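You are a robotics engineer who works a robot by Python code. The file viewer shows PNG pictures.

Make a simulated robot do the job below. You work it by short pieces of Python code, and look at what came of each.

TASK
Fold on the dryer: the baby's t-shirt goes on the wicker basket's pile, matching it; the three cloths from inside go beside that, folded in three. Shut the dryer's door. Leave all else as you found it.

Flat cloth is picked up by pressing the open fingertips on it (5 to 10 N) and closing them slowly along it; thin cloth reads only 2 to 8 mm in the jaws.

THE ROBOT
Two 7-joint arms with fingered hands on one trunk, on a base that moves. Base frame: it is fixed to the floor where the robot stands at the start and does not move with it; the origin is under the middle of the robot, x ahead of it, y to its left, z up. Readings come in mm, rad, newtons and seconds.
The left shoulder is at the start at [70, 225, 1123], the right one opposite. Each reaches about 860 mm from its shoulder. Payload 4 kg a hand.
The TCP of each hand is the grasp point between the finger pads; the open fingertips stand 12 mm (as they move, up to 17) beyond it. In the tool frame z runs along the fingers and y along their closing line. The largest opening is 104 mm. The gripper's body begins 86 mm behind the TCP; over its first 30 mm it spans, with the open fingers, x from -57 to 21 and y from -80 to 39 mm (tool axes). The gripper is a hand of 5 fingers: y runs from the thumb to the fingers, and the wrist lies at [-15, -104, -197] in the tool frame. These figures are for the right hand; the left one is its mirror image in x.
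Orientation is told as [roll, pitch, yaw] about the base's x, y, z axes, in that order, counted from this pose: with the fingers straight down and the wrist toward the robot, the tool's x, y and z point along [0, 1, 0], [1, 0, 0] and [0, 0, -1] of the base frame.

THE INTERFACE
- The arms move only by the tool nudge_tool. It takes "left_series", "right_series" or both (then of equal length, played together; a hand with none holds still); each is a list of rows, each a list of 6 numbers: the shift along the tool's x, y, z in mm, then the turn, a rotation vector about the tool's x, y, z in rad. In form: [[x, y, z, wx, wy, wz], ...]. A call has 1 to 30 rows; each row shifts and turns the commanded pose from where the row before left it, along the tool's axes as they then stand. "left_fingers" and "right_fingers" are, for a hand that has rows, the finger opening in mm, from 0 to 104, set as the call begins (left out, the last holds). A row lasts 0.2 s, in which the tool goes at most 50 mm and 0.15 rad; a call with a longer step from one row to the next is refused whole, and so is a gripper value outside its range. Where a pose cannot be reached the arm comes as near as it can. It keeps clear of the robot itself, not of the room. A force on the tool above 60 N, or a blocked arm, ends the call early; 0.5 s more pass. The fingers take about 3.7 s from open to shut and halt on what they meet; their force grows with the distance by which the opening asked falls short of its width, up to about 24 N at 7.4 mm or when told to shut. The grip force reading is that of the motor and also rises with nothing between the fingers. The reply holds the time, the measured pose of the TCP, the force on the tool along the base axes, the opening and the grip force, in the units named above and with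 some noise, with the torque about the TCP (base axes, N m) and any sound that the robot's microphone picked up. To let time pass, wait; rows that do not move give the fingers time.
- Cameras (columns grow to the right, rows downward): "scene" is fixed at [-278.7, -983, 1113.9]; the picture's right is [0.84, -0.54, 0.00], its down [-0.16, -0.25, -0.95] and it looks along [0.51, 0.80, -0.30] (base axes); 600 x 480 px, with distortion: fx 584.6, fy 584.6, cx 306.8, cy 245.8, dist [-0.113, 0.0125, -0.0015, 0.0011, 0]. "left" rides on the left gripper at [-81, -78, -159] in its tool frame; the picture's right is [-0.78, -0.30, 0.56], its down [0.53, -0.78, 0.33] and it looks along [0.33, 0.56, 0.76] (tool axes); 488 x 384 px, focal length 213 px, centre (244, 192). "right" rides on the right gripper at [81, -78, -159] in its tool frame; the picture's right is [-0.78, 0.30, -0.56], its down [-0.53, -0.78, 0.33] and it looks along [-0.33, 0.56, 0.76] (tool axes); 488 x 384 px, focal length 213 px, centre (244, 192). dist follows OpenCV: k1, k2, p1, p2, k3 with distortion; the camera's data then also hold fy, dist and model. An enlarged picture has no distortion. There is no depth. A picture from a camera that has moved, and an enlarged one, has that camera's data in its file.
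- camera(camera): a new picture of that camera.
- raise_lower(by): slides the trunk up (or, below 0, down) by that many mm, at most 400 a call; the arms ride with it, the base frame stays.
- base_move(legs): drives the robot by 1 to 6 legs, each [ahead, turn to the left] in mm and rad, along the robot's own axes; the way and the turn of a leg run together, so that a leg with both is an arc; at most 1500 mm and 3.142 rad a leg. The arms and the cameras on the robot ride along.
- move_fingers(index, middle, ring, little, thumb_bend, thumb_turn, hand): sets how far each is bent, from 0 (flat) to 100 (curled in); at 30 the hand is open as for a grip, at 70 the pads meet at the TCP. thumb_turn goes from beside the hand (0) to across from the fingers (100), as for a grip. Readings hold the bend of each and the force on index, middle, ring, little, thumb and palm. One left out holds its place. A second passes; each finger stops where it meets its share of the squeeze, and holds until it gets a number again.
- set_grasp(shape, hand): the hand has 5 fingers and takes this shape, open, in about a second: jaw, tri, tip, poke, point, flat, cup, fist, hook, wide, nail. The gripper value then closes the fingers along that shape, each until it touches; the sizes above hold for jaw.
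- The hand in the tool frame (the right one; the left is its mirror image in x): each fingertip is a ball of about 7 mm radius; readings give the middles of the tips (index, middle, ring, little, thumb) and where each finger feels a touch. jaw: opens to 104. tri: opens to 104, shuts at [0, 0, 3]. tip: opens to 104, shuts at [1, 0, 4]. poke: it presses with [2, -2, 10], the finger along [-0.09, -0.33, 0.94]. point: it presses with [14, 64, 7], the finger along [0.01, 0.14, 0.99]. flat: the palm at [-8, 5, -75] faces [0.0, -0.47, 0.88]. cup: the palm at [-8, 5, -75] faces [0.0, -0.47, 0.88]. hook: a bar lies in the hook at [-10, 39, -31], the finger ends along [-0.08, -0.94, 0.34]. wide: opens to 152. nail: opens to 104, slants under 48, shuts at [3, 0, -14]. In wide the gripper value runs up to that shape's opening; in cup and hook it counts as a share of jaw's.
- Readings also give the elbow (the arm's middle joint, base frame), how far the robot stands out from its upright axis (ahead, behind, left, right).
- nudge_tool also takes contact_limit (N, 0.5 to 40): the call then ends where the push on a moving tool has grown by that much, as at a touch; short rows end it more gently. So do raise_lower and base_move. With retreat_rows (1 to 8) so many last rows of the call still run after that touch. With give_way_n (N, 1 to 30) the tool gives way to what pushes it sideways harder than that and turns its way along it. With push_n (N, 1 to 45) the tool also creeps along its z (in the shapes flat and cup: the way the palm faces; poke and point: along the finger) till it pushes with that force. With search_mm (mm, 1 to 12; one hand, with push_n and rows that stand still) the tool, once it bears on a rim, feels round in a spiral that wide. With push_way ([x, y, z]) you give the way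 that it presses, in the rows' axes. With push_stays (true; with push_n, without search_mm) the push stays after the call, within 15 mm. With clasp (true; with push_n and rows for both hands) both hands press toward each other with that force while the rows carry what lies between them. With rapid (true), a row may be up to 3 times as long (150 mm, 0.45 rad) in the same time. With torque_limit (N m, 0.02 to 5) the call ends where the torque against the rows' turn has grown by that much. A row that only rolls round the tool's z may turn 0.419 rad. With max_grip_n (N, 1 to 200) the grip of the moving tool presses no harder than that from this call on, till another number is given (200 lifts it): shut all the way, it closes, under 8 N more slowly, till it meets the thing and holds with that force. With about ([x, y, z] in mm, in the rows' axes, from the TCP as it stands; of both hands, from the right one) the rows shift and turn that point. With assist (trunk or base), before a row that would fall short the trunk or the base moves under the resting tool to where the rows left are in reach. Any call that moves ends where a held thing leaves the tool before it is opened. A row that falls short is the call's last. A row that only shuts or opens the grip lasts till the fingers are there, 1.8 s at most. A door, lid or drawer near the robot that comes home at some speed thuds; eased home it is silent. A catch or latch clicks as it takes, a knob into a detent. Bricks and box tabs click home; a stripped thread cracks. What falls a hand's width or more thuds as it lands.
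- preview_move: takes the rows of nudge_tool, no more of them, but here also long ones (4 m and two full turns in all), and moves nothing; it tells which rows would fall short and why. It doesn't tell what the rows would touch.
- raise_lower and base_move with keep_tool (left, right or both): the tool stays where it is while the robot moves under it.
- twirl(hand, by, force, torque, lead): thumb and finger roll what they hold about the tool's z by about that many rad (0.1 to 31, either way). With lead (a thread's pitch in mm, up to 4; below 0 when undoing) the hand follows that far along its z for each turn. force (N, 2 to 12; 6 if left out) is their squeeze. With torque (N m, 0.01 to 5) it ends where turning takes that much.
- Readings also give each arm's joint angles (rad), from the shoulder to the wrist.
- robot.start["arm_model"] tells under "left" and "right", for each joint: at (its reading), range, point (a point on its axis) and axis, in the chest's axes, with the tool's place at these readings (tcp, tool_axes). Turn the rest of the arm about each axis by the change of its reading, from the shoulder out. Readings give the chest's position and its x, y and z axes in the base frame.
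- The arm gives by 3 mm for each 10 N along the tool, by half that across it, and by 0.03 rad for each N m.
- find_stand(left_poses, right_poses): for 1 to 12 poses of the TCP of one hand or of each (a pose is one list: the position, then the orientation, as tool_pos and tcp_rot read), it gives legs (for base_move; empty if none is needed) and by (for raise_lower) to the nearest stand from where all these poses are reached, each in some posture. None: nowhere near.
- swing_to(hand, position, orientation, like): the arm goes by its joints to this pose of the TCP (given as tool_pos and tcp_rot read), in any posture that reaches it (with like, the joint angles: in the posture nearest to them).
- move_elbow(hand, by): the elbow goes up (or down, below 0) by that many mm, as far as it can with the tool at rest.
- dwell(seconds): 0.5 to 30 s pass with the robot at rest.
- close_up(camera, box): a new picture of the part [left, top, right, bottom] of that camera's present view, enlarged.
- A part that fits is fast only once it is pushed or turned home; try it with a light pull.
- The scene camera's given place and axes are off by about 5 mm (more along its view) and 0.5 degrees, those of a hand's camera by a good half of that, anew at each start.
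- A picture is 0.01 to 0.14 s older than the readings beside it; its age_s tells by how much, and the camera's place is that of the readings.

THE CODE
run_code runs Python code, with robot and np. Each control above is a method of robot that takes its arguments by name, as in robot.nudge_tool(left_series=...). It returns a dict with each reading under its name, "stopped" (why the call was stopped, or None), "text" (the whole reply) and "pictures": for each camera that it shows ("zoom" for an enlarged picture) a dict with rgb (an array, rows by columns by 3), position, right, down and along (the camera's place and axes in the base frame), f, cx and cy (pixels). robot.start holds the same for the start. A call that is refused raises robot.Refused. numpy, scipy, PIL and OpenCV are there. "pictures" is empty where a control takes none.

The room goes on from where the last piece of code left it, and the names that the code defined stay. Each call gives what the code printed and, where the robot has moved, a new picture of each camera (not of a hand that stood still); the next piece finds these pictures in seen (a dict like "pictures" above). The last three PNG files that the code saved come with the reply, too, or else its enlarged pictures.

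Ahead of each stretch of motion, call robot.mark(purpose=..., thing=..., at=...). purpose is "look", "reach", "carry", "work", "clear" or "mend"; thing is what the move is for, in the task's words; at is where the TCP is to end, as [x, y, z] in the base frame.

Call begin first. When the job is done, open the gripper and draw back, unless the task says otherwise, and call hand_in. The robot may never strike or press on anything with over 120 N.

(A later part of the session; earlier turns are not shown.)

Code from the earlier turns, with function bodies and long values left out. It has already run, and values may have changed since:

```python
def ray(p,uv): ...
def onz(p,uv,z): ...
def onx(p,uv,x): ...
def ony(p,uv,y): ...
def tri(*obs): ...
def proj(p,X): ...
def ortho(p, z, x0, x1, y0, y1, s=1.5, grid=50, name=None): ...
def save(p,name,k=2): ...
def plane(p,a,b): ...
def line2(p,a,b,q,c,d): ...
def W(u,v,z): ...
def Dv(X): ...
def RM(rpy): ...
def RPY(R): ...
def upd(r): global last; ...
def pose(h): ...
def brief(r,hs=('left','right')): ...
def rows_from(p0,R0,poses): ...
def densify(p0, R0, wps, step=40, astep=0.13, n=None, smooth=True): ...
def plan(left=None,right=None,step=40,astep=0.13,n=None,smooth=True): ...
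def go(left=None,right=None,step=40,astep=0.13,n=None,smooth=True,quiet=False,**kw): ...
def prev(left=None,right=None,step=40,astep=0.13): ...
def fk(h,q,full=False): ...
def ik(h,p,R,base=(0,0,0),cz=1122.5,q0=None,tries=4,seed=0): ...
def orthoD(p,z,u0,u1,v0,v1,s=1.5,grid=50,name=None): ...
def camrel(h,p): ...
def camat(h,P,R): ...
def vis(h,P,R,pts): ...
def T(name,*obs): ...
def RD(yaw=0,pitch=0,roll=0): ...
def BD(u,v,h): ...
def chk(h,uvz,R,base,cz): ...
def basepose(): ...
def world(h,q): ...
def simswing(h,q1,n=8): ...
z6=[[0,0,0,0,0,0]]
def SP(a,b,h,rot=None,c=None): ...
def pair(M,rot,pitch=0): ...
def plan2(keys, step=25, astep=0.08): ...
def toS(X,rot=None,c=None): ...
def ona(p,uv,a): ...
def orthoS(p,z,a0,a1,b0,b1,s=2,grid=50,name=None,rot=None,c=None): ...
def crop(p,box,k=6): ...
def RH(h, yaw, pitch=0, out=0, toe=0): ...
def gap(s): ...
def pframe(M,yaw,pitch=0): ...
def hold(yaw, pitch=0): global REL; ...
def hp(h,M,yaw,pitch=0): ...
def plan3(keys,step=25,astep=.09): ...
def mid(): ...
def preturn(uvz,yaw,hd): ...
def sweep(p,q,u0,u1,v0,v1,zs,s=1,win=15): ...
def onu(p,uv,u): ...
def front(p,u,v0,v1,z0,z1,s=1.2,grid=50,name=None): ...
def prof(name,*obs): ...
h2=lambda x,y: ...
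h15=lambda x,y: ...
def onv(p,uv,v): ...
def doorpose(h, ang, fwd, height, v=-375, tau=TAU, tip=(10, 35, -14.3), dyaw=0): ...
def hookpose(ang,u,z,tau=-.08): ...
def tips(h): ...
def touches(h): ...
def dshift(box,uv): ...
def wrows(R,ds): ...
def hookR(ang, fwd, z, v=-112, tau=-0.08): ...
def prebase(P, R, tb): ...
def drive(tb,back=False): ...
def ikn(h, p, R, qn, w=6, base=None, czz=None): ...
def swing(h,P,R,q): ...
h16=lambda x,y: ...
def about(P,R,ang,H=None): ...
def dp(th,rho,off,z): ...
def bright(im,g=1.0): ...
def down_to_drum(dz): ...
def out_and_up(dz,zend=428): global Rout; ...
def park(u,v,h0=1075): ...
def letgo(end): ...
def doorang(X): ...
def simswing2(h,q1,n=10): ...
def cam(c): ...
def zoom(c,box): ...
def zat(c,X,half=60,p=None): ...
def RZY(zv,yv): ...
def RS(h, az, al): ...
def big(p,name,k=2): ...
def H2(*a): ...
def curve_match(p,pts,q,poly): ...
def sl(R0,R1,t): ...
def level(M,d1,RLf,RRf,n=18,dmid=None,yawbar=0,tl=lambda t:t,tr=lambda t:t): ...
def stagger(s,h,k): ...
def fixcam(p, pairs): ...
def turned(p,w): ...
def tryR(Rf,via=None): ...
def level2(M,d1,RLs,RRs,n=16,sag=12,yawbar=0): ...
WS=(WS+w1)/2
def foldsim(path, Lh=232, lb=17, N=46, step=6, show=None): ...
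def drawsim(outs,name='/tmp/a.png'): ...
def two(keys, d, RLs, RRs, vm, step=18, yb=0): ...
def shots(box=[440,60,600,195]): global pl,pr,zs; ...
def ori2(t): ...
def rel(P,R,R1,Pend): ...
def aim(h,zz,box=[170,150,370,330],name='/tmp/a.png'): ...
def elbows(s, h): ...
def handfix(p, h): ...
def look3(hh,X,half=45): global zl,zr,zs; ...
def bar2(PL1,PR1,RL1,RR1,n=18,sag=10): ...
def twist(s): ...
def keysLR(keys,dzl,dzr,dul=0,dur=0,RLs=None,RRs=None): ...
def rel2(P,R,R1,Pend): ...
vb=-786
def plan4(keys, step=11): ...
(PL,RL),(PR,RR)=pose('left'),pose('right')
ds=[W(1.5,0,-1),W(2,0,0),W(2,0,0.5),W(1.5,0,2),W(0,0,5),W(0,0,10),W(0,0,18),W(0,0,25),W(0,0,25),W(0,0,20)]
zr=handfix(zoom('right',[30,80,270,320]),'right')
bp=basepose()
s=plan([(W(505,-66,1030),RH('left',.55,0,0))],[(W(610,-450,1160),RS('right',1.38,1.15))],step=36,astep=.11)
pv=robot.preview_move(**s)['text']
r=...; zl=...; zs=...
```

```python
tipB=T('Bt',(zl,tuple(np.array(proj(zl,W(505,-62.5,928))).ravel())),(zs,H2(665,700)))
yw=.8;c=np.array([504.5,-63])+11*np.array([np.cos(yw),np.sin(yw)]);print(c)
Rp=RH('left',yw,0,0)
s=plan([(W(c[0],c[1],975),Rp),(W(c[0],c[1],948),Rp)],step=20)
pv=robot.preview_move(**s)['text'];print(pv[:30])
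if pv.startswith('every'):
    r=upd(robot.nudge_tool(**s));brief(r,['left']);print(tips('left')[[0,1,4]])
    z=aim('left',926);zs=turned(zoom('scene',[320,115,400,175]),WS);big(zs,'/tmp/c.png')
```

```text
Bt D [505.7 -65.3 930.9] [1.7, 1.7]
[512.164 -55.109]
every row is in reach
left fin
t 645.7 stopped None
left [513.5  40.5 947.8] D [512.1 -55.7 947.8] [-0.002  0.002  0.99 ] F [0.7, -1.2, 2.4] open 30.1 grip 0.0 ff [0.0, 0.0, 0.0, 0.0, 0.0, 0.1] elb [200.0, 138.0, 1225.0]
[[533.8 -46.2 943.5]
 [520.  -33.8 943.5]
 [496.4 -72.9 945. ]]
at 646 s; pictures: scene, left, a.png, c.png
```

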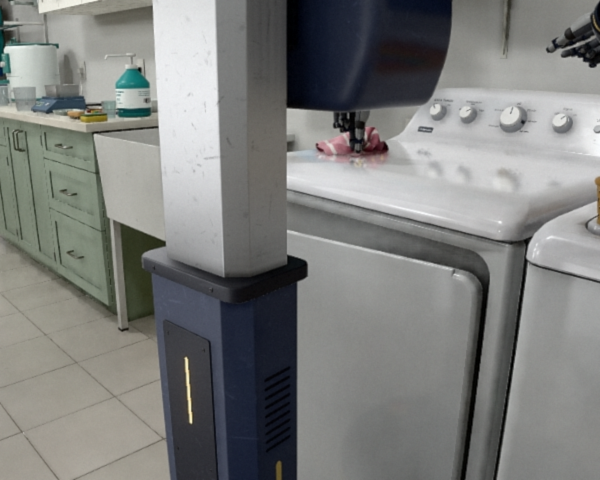

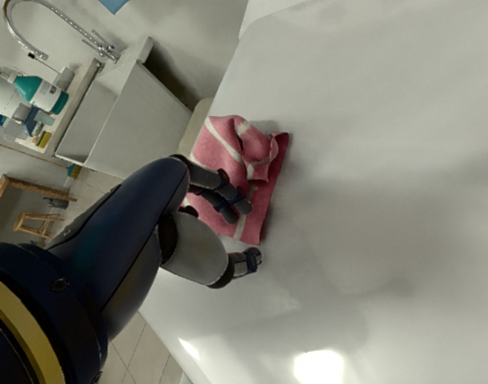

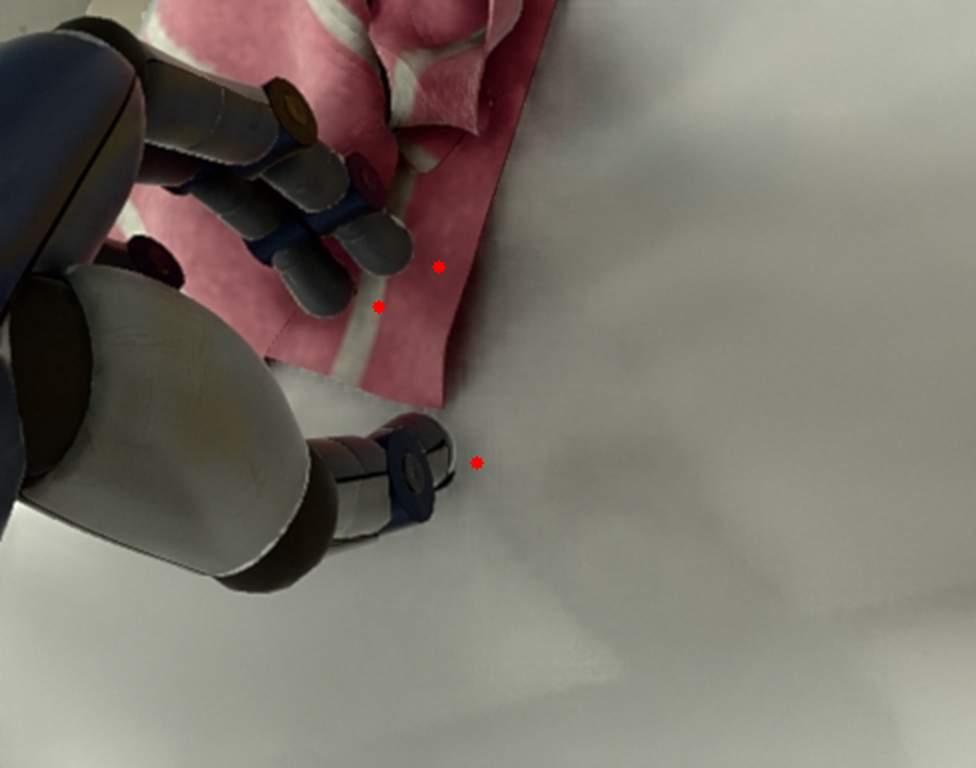

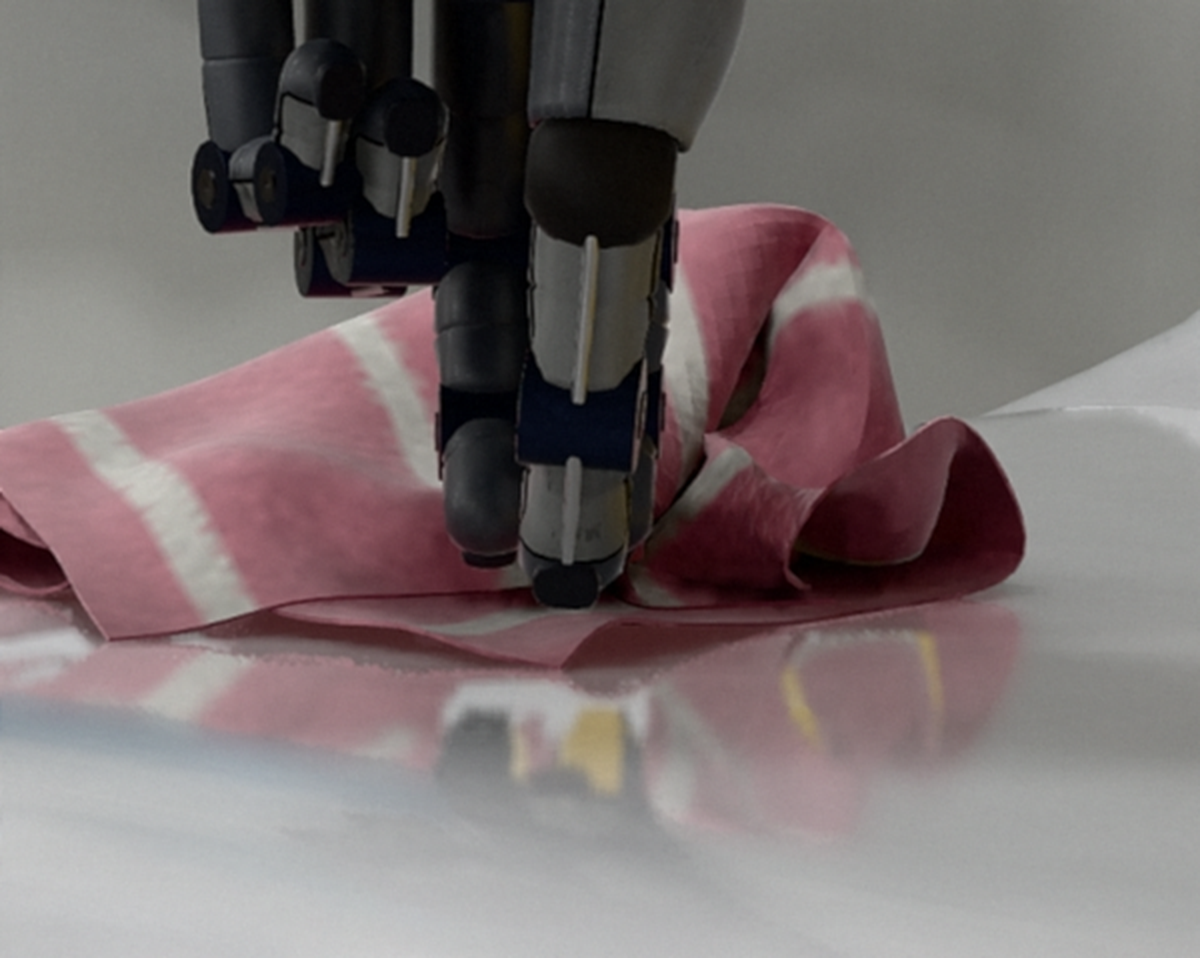

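```python
r=upd(robot.nudge_tool(left_series=[[0,0,2,0,0,0]]*3+z6*5,push_n=9));brief(r,['left'])
r=upd(robot.nudge_tool(left_series=z6*7,push_n=9,left_fingers=0,max_grip_n=14));brief(r,['left']);print(tips('left')[[0,1,4]])
z=aim('left',926);zs=turned(zoom('scene',[320,115,400,175]),WS);big(zs,'/tmp/c.png')
```

```text
t 647.5 stopped None
left [513.9  40.8 936.9] D [512.5 -55.5 936.9] [-0.005 -0.003  0.991] F [0.7, 2.2, 7.3] open 30.6 grip 0.0 ff [0.1, 0.0, 0.1, 0.0, 0.2, 0.1] elb [202.0, 137.0, 1220.0]
t 650.9 stopped None
left [513.8  40.  935.5] D [512.3 -56.2 935.5] [-0.005 -0.002  0.99 ] F [-0.4, 0.6, 10.1] open 0.0 grip 14.3 ff [0.0, 0.1, 0.0, 0.0, 0.0, 0.1] elb [202.0, 137.0, 1219.0]
[[517.6 -62.5 932.4]
 [503.7 -48.4 932.4]
 [513.6 -54.  933.6]]
at 651 s; pictures: scene, left, a.png, c.png
```

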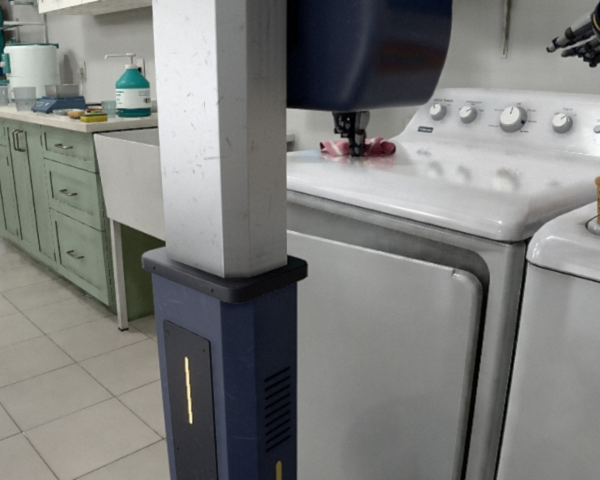

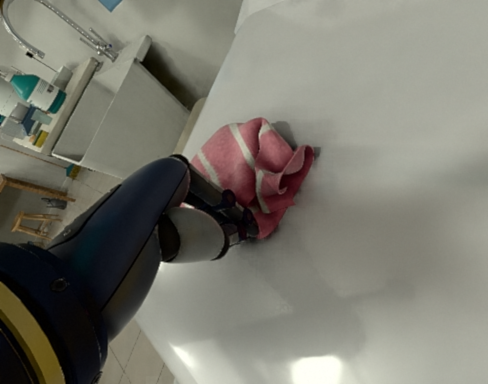

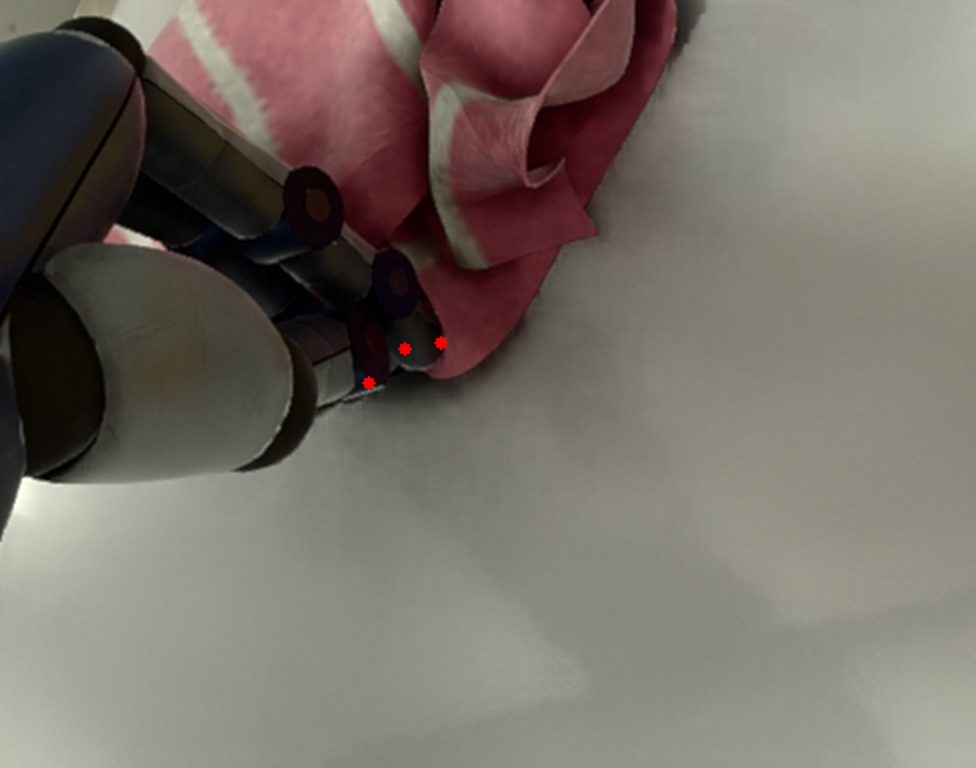

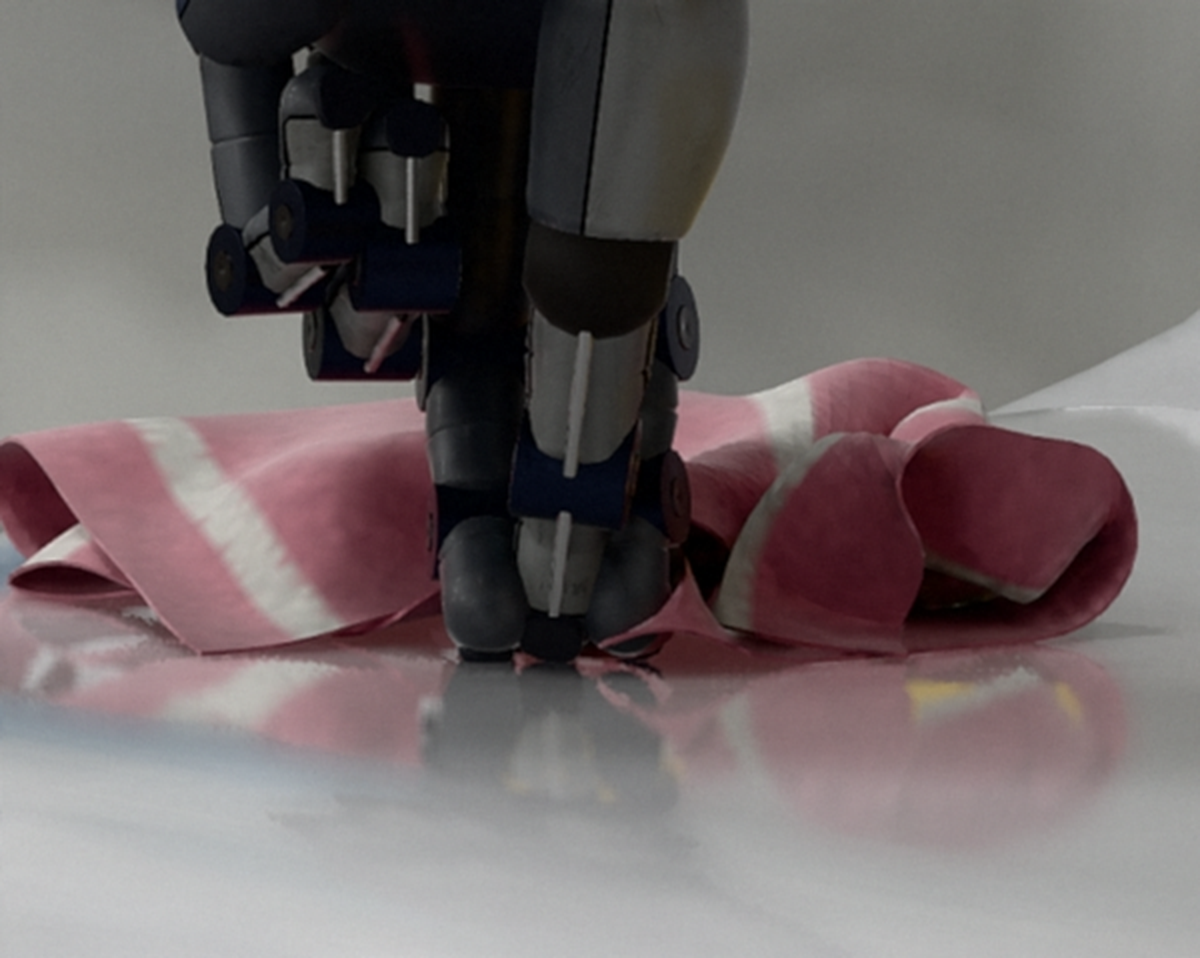

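```python
P,R=pose('left')
robot.mark(purpose='carry',thing='pink cloth',at=list(W(600,-295,1285)))
r=upd(robot.nudge_tool(left_series=wrows(R,[W(0,0,6),W(0,-2,10),W(0,-5,14)])));brief(r,['left']);print(tips('left')[[0,1,4]])
z=aim('left',926);zs=turned(zoom('scene',[320,110,400,175]),WS);big(zs,'/tmp/c.png')
```

```text
t 651.9 stopped None
left [514.7  33.4 962.3] D [511.9 -62.9 962.3] [-0.002  0.002  0.991] F [0.0, 0.8, 0.6] open 0.0 grip 14.6 ff [0.0, 0.0, 0.1, 0.0, 0.1, 0.0] elb [202.0, 137.0, 1228.0]
[[518.4 -70.8 959.2]
 [503.4 -55.  959.3]
 [513.4 -60.3 960.9]]
at 652 s; pictures: scene, left, a.png, c.png
```

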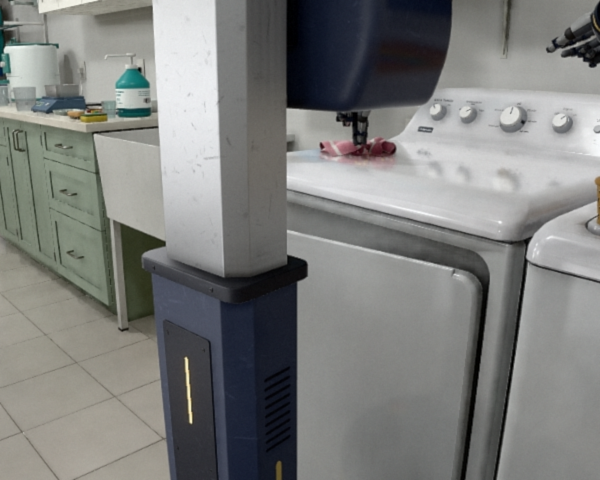

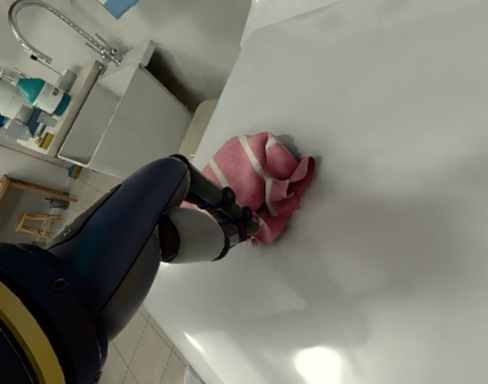

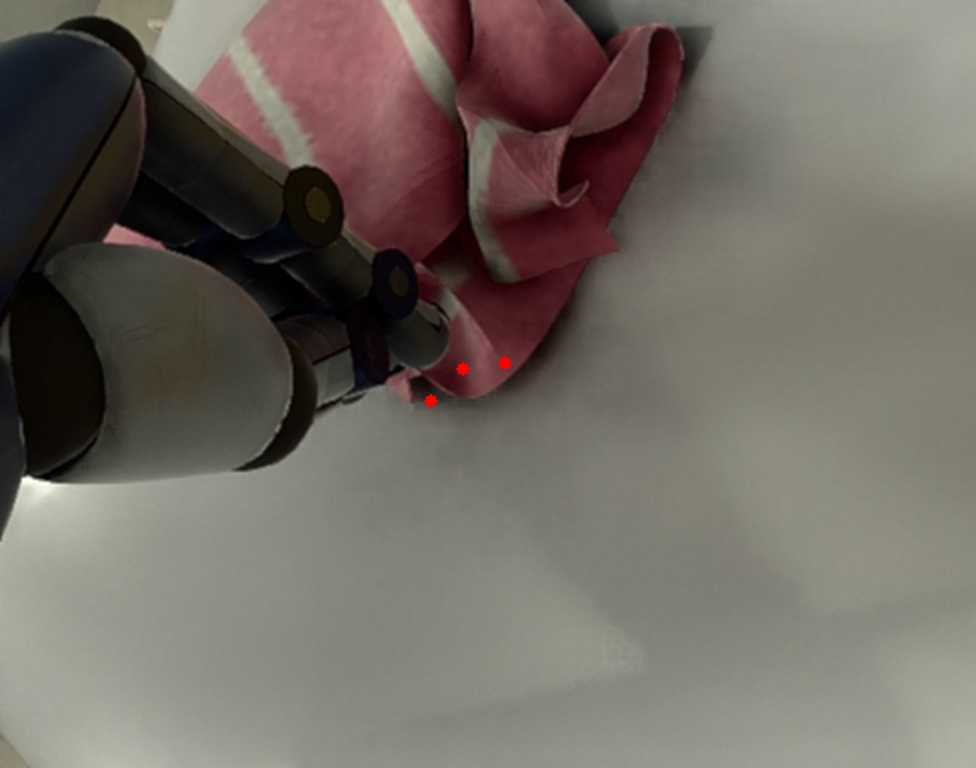

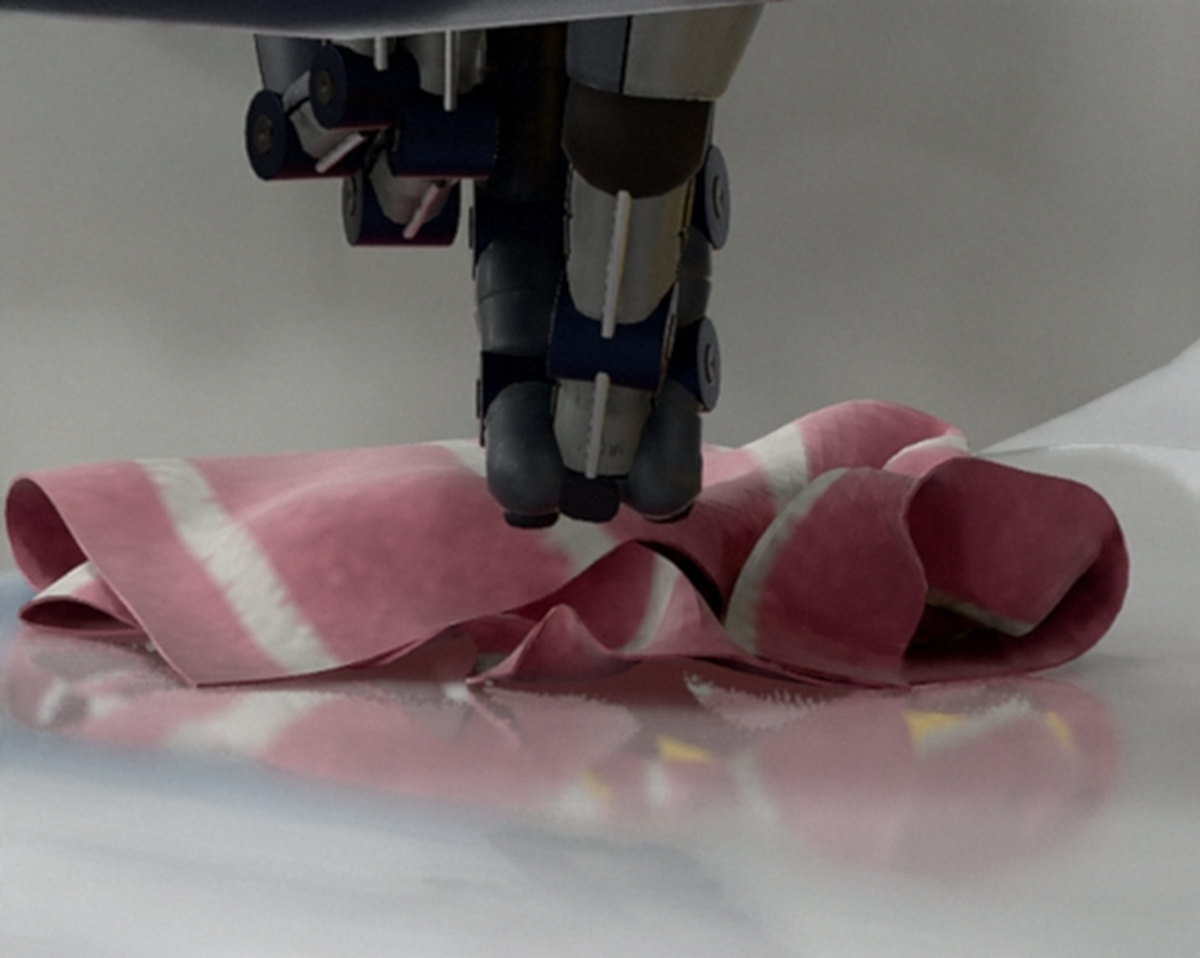

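```python
P,R=pose('left')
robot.mark(purpose='mend',thing='pink cloth',at=list(P+W(0,0,8)))
r=upd(robot.nudge_tool(left_series=wrows(R,[W(0,0,3)]*3)+z6*3,left_fingers=34));brief(r,['left']);print(tips('left')[[0,1,4]])
zl=handfix(zoom('left',[190,140,330,280]),'left');big(zl,'/tmp/a.png');zs=turned(zoom('scene',[320,115,400,175]),WS);big(zs,'/tmp/c.png')
zr=handfix(zat('right',W(540,-30,935),36),'right');big(zr,'/tmp/b.png')
```

```text
t 654.0 stopped None
left [514.3  34.1 970.9] D [511.7 -62.1 970.9] [-0.002  0.002  0.991] F [-0.5, 0.6, -0.2] open 33.9 grip 0.0 ff [0.0, 0.0, 0.0, 0.0, 0.0, 0.1] elb [201.0, 138.0, 1231.0]
[[535.  -51.6 966.9]
 [521.9 -39.4 966.9]
 [494.4 -80.6 967.7]]
at 654 s; pictures: scene, left, a.png, c.png, b.png
```

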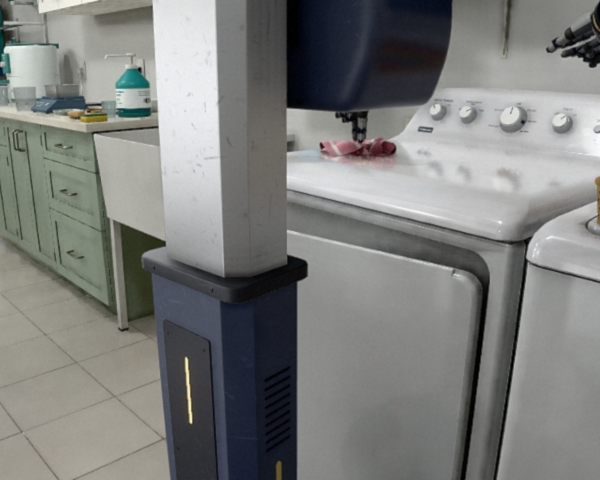

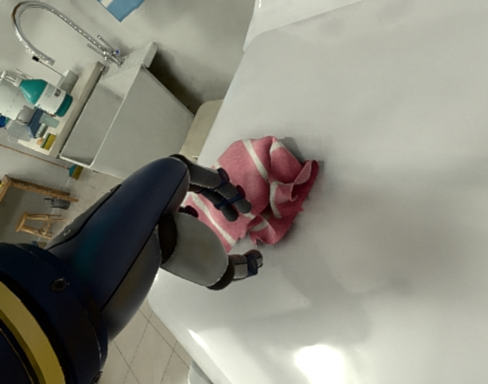

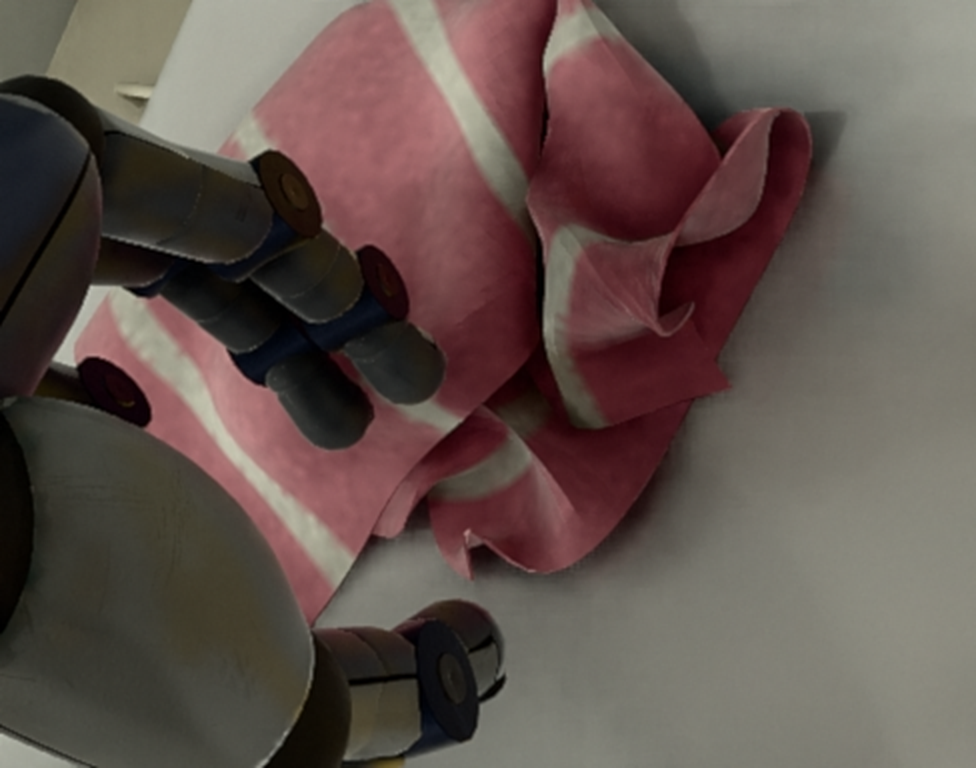

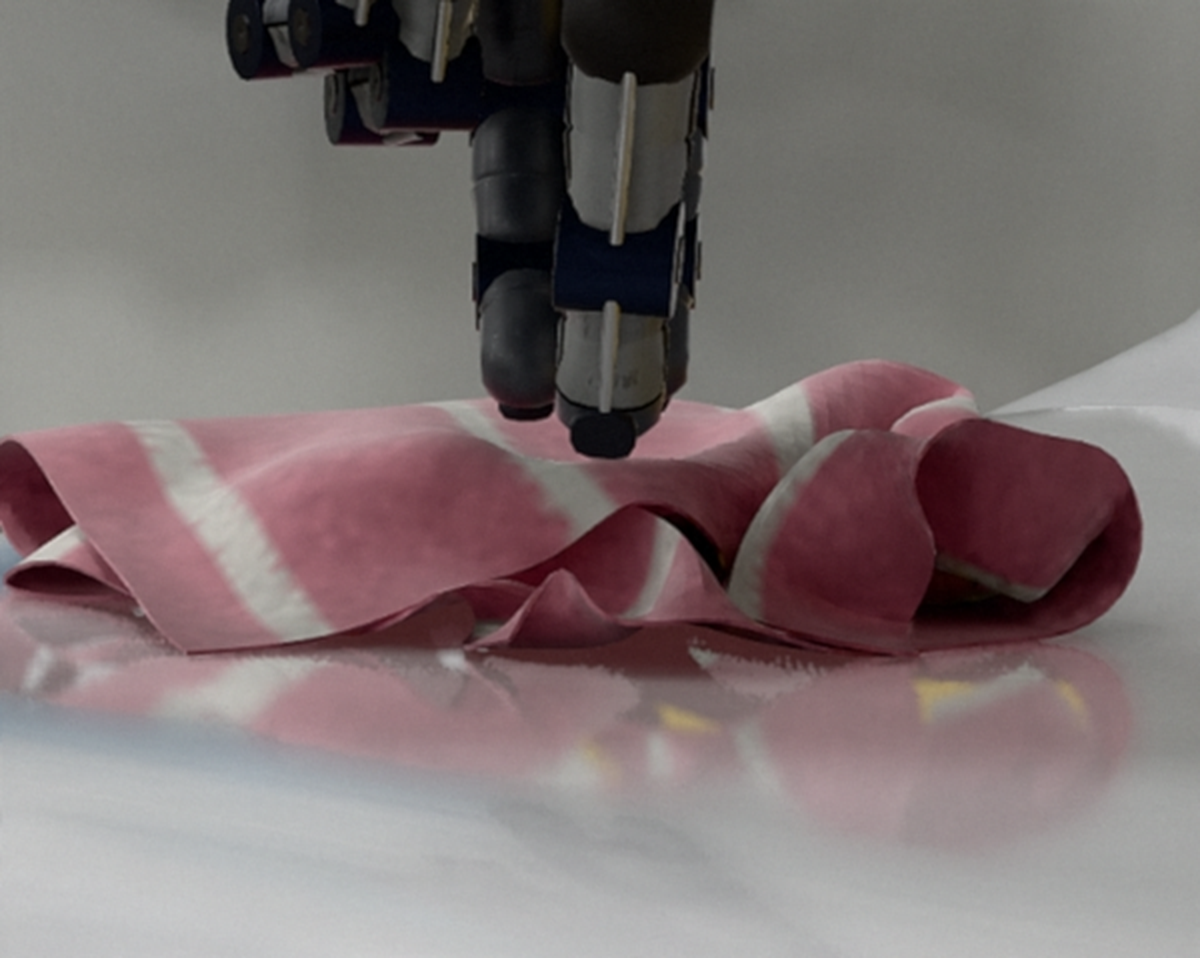

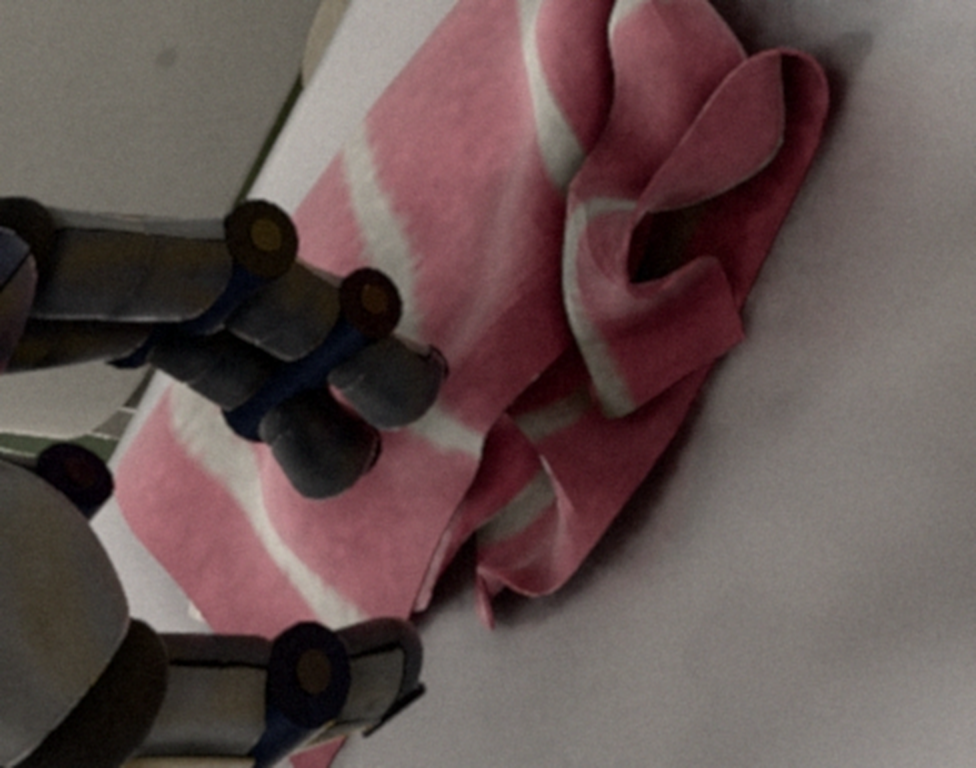

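```python
T('Bt tip',(zl,H2(472,580)),(zs,H2(466,650)),(zr,H2(492,629)))
T('peak',(zl,H2(468,533)),(zs,H2(563,570)),(zr,H2(480,568)))
T('ridge',(zl,H2(482,407)),(zs,H2(640,505)),(zr,H2(503,412)))
T('E tip',(zl,H2(732,386)),(zs,H2(916,654)),(zr,H2(744,340)))
T('E stripe',(zl,H2(595,428)),(zs,H2(745,617)),(zr,H2(622,415)))
T('T stripe end',(zl,H2(345,572)),(zs,H2(310,636)))
print('T tip',Dv(onz(zs,H2(188,653),928)).round(), Dv(onz(zr,H2(325,770),927)).round())
orthoD(zl,930,460,620,-110,50,5,20,'/tmp/a.png')
```

```text
Bt tip D [501.3 -54.5 930.5] [1.5, 2.5, 1.1]
peak D [510.6 -61.2 943.4] [1.3, 0.7, 1.1]
ridge D [533.1 -57.9 950. ] [0.5, 1.0, 1.4]
E tip D [551.7 -94.7 930.3] [1.6, 1.0, 1.6]
E stripe D [536.9 -74.2 935.3] [1.3, 0.7, 1.1]
T stripe end D [493.5 -27.8 932. ] [0.1, 0.1]
T tip [488.  -8. 928.] [477. -19. 927.]
at 654 s; pictures: a.png
```

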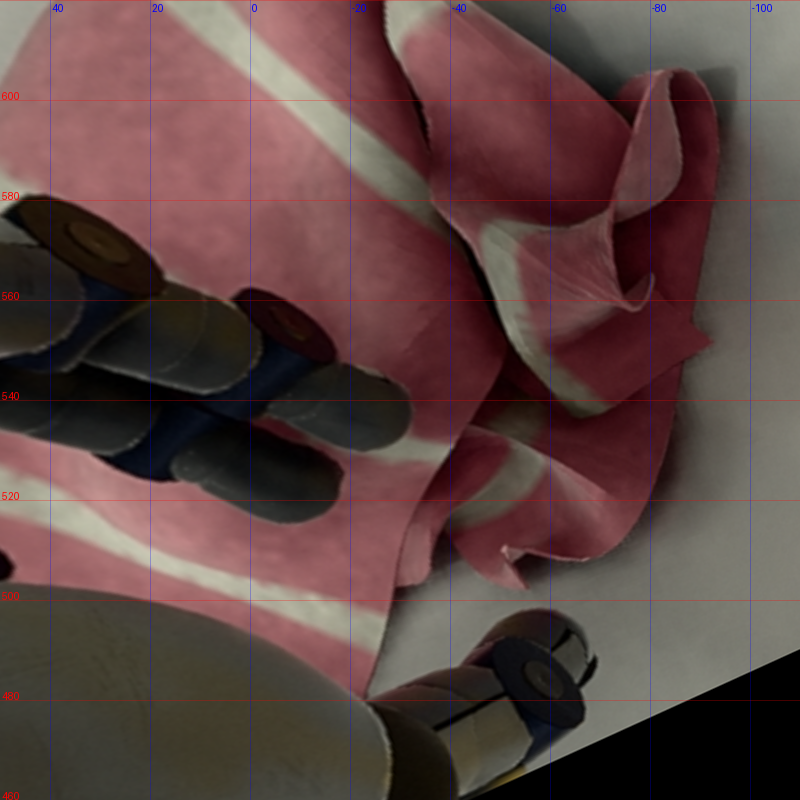

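```python
Rp=RH('left',-.9,0,0);P,R=pose('left')
s=plan([(W(508,-64,980),sl(R,Rp,.4)),(W(507,-63,975),sl(R,Rp,.85)),(W(507,-62,958),Rp)],step=15,astep=.13)
pv=robot.preview_move(**s)['text'];print(pv[:30],len(s['left_series']));elbows(s,'left')
if pv.startswith('every'):
    robot.mark(purpose='mend',thing='pink cloth',at=list(W(507,-62,939)))
    r=upd(robot.nudge_tool(**s,left_fingers=19));brief(r,['left']);print(tips('left')[[0,1,4]])
    z=aim('left',935);zs=turned(zoom('scene',[320,115,400,175]),WS);big(zs,'/tmp/c.png')
    zr=handfix(zat('right',W(520,-50,940),25),'right');big(zr,'/tmp/b.png')
```

```text
every row is in reach
left fin 14
left margin 0.51 err 0.0 lowest elbow 1233 end q [ 1.47  1.16 -1.74  1.64  1.94 -0.77 -0.73] [ 170.  125. 1236.]
t 657.3 stopped None
left [510.6  32.9 957.5] D [507.8 -62.6 957.5] [ 0.    -0.003 -0.712] F [-0.2, 0.6, 1.1] open 19.5 grip 0.2 ff [0.1, 0.0, 0.0, 0.1, 0.1, 0.0] elb [143.0, 155.0, 1232.0]
[[512.  -81.2 953.6]
 [524.7 -69.8 953.5]
 [495.9 -49.2 954.3]]
at 657 s; pictures: scene, left, a.png, c.png, b.png
```

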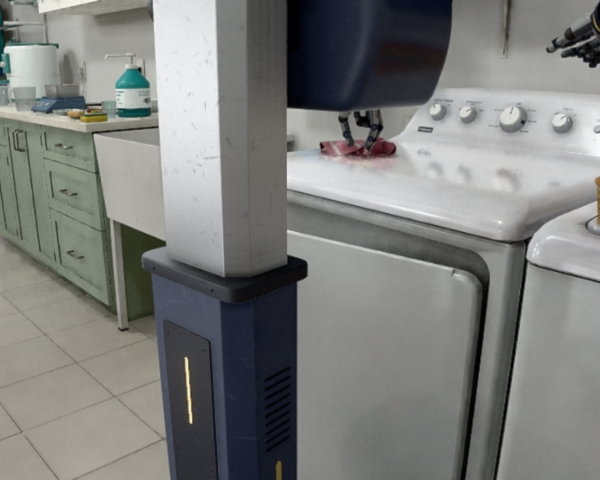

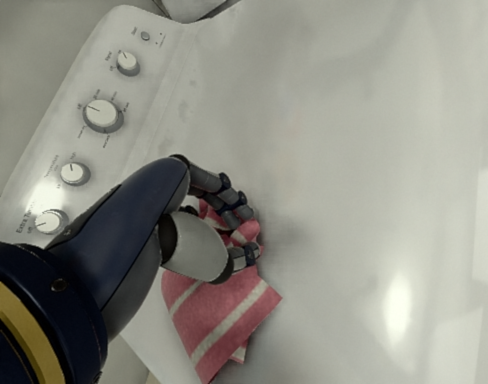

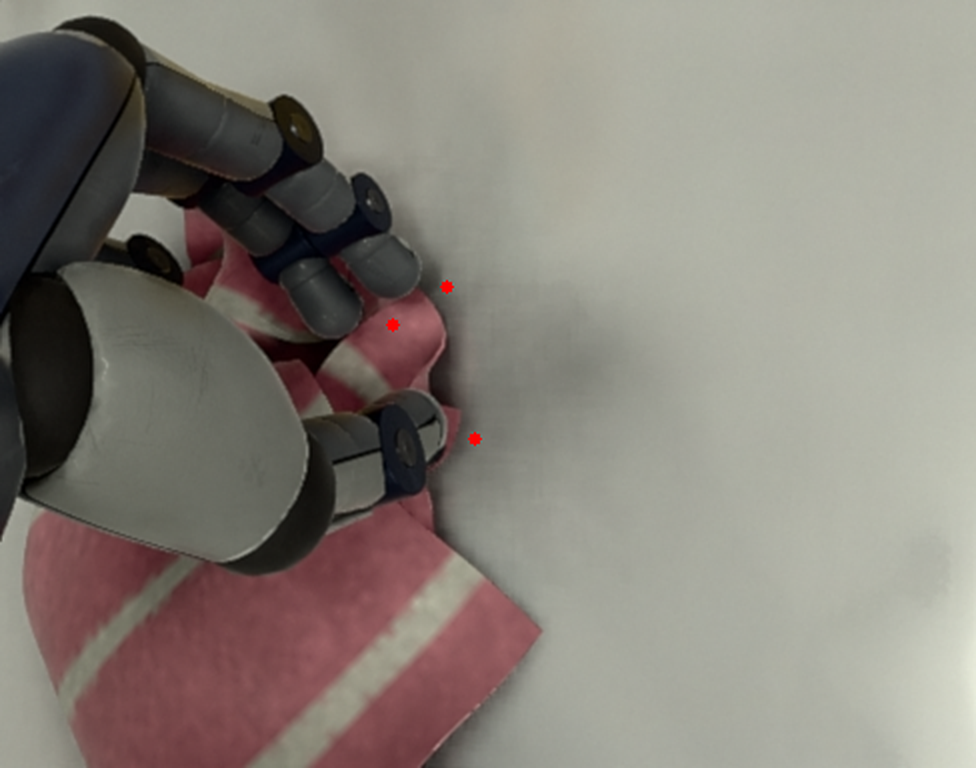

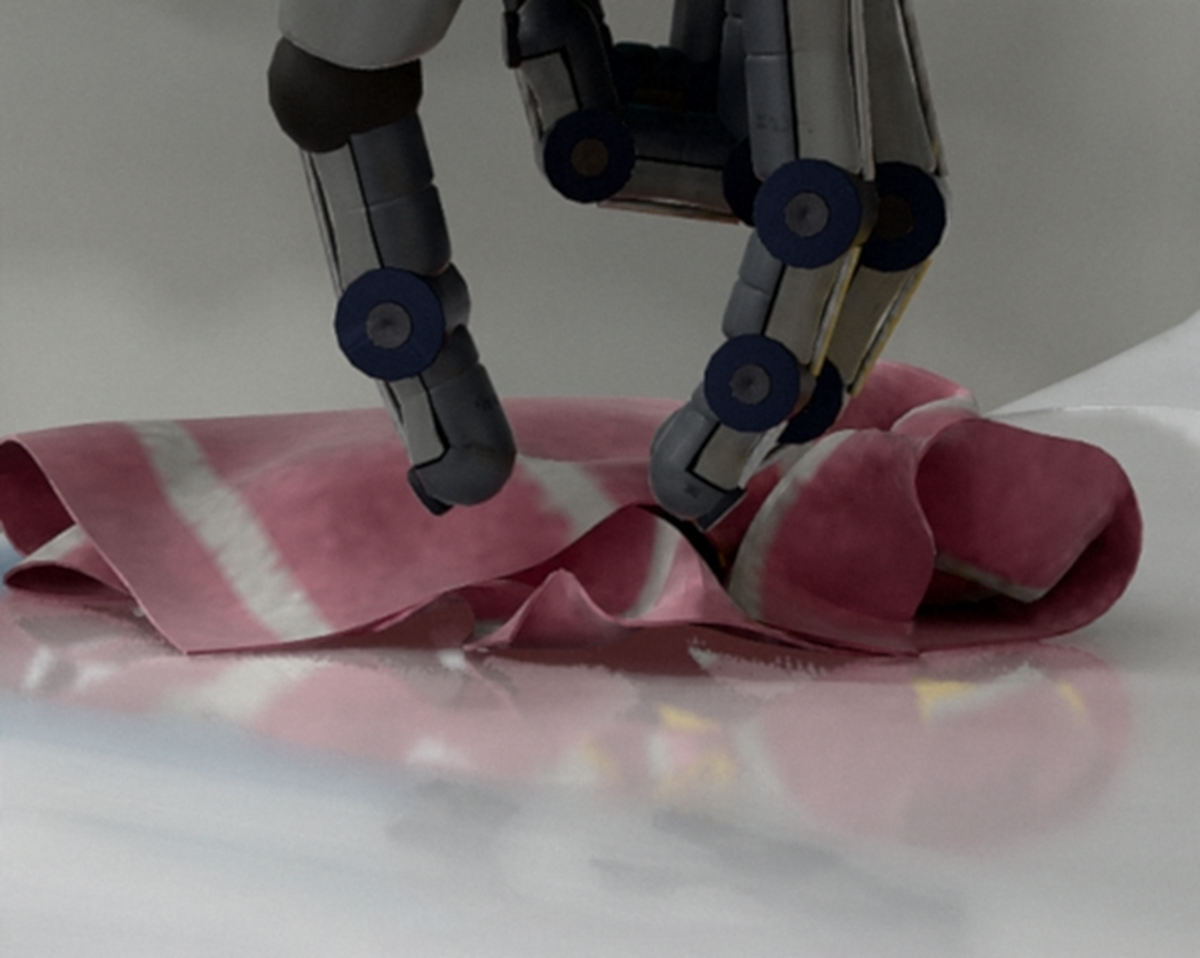

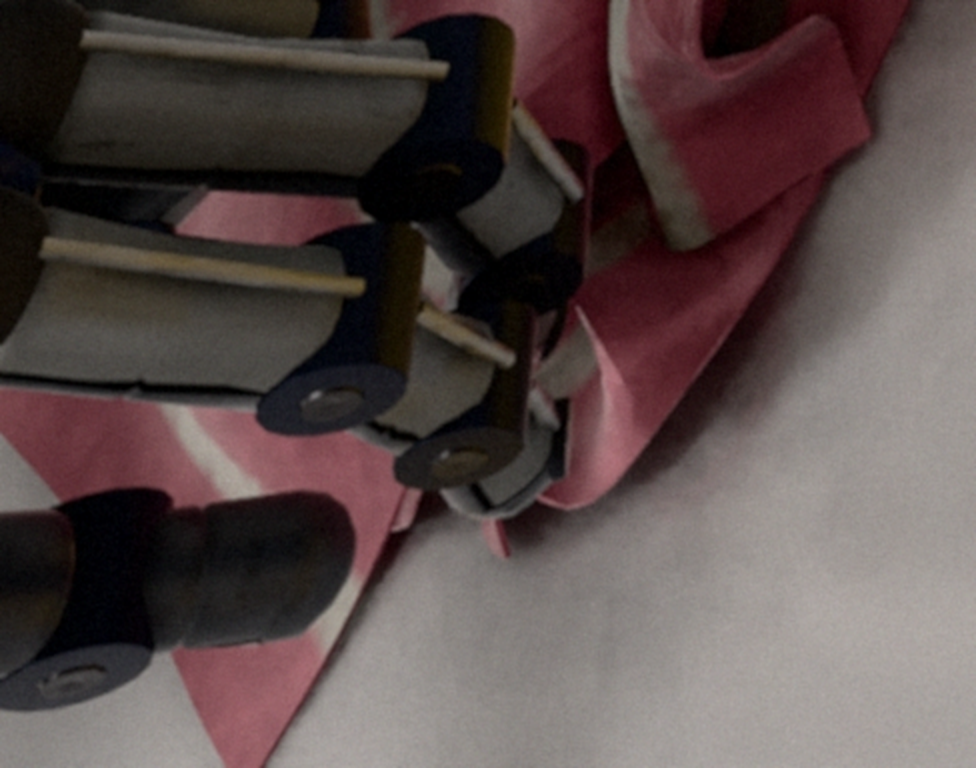

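```python
P,R=pose('left')
r=upd(robot.nudge_tool(left_series=[[2,0,8,0,0,0],[2,0,7,0,0,0],[0,0,4,0,0,0]]));brief(r,['left'])
r=upd(robot.nudge_tool(left_series=z6*4,left_fingers=0,max_grip_n=12));brief(r,['left']);print(tips('left')[[0,1,4]])
z=aim('left',935);zs=turned(zoom('scene',[320,115,400,175]),WS);big(zs,'/tmp/c.png')
zr=handfix(zat('right',W(520,-50,940),25),'right');big(zr,'/tmp/b.png')
```

```text
t 658.3 stopped None
left [513.2  36.2 938.5] D [511.  -59.8 938.5] [ 0.    -0.003 -0.71 ] F [-0.8, 0.1, 2.4] open 19.5 grip 0.1 ff [0.1, 0.0, 0.0, 0.0, 0.0, 0.0] elb [149.0, 153.0, 1229.0]
t 660.2 stopped None
left [513.2  36.2 938.7] D [511.  -59.8 938.7] [ 0.    -0.003 -0.71 ] F [-0.6, 0.0, 2.6] open 0.0 grip 11.8 ff [0.1, 0.0, 0.1, 0.0, 0.1, 0.0] elb [149.0, 153.0, 1229.0]
[[504.1 -63.9 936.1]
 [517.2 -55.5 934.1]
 [506.3 -53.8 934.6]]
at 661 s; pictures: scene, left, a.png, c.png, b.png
```

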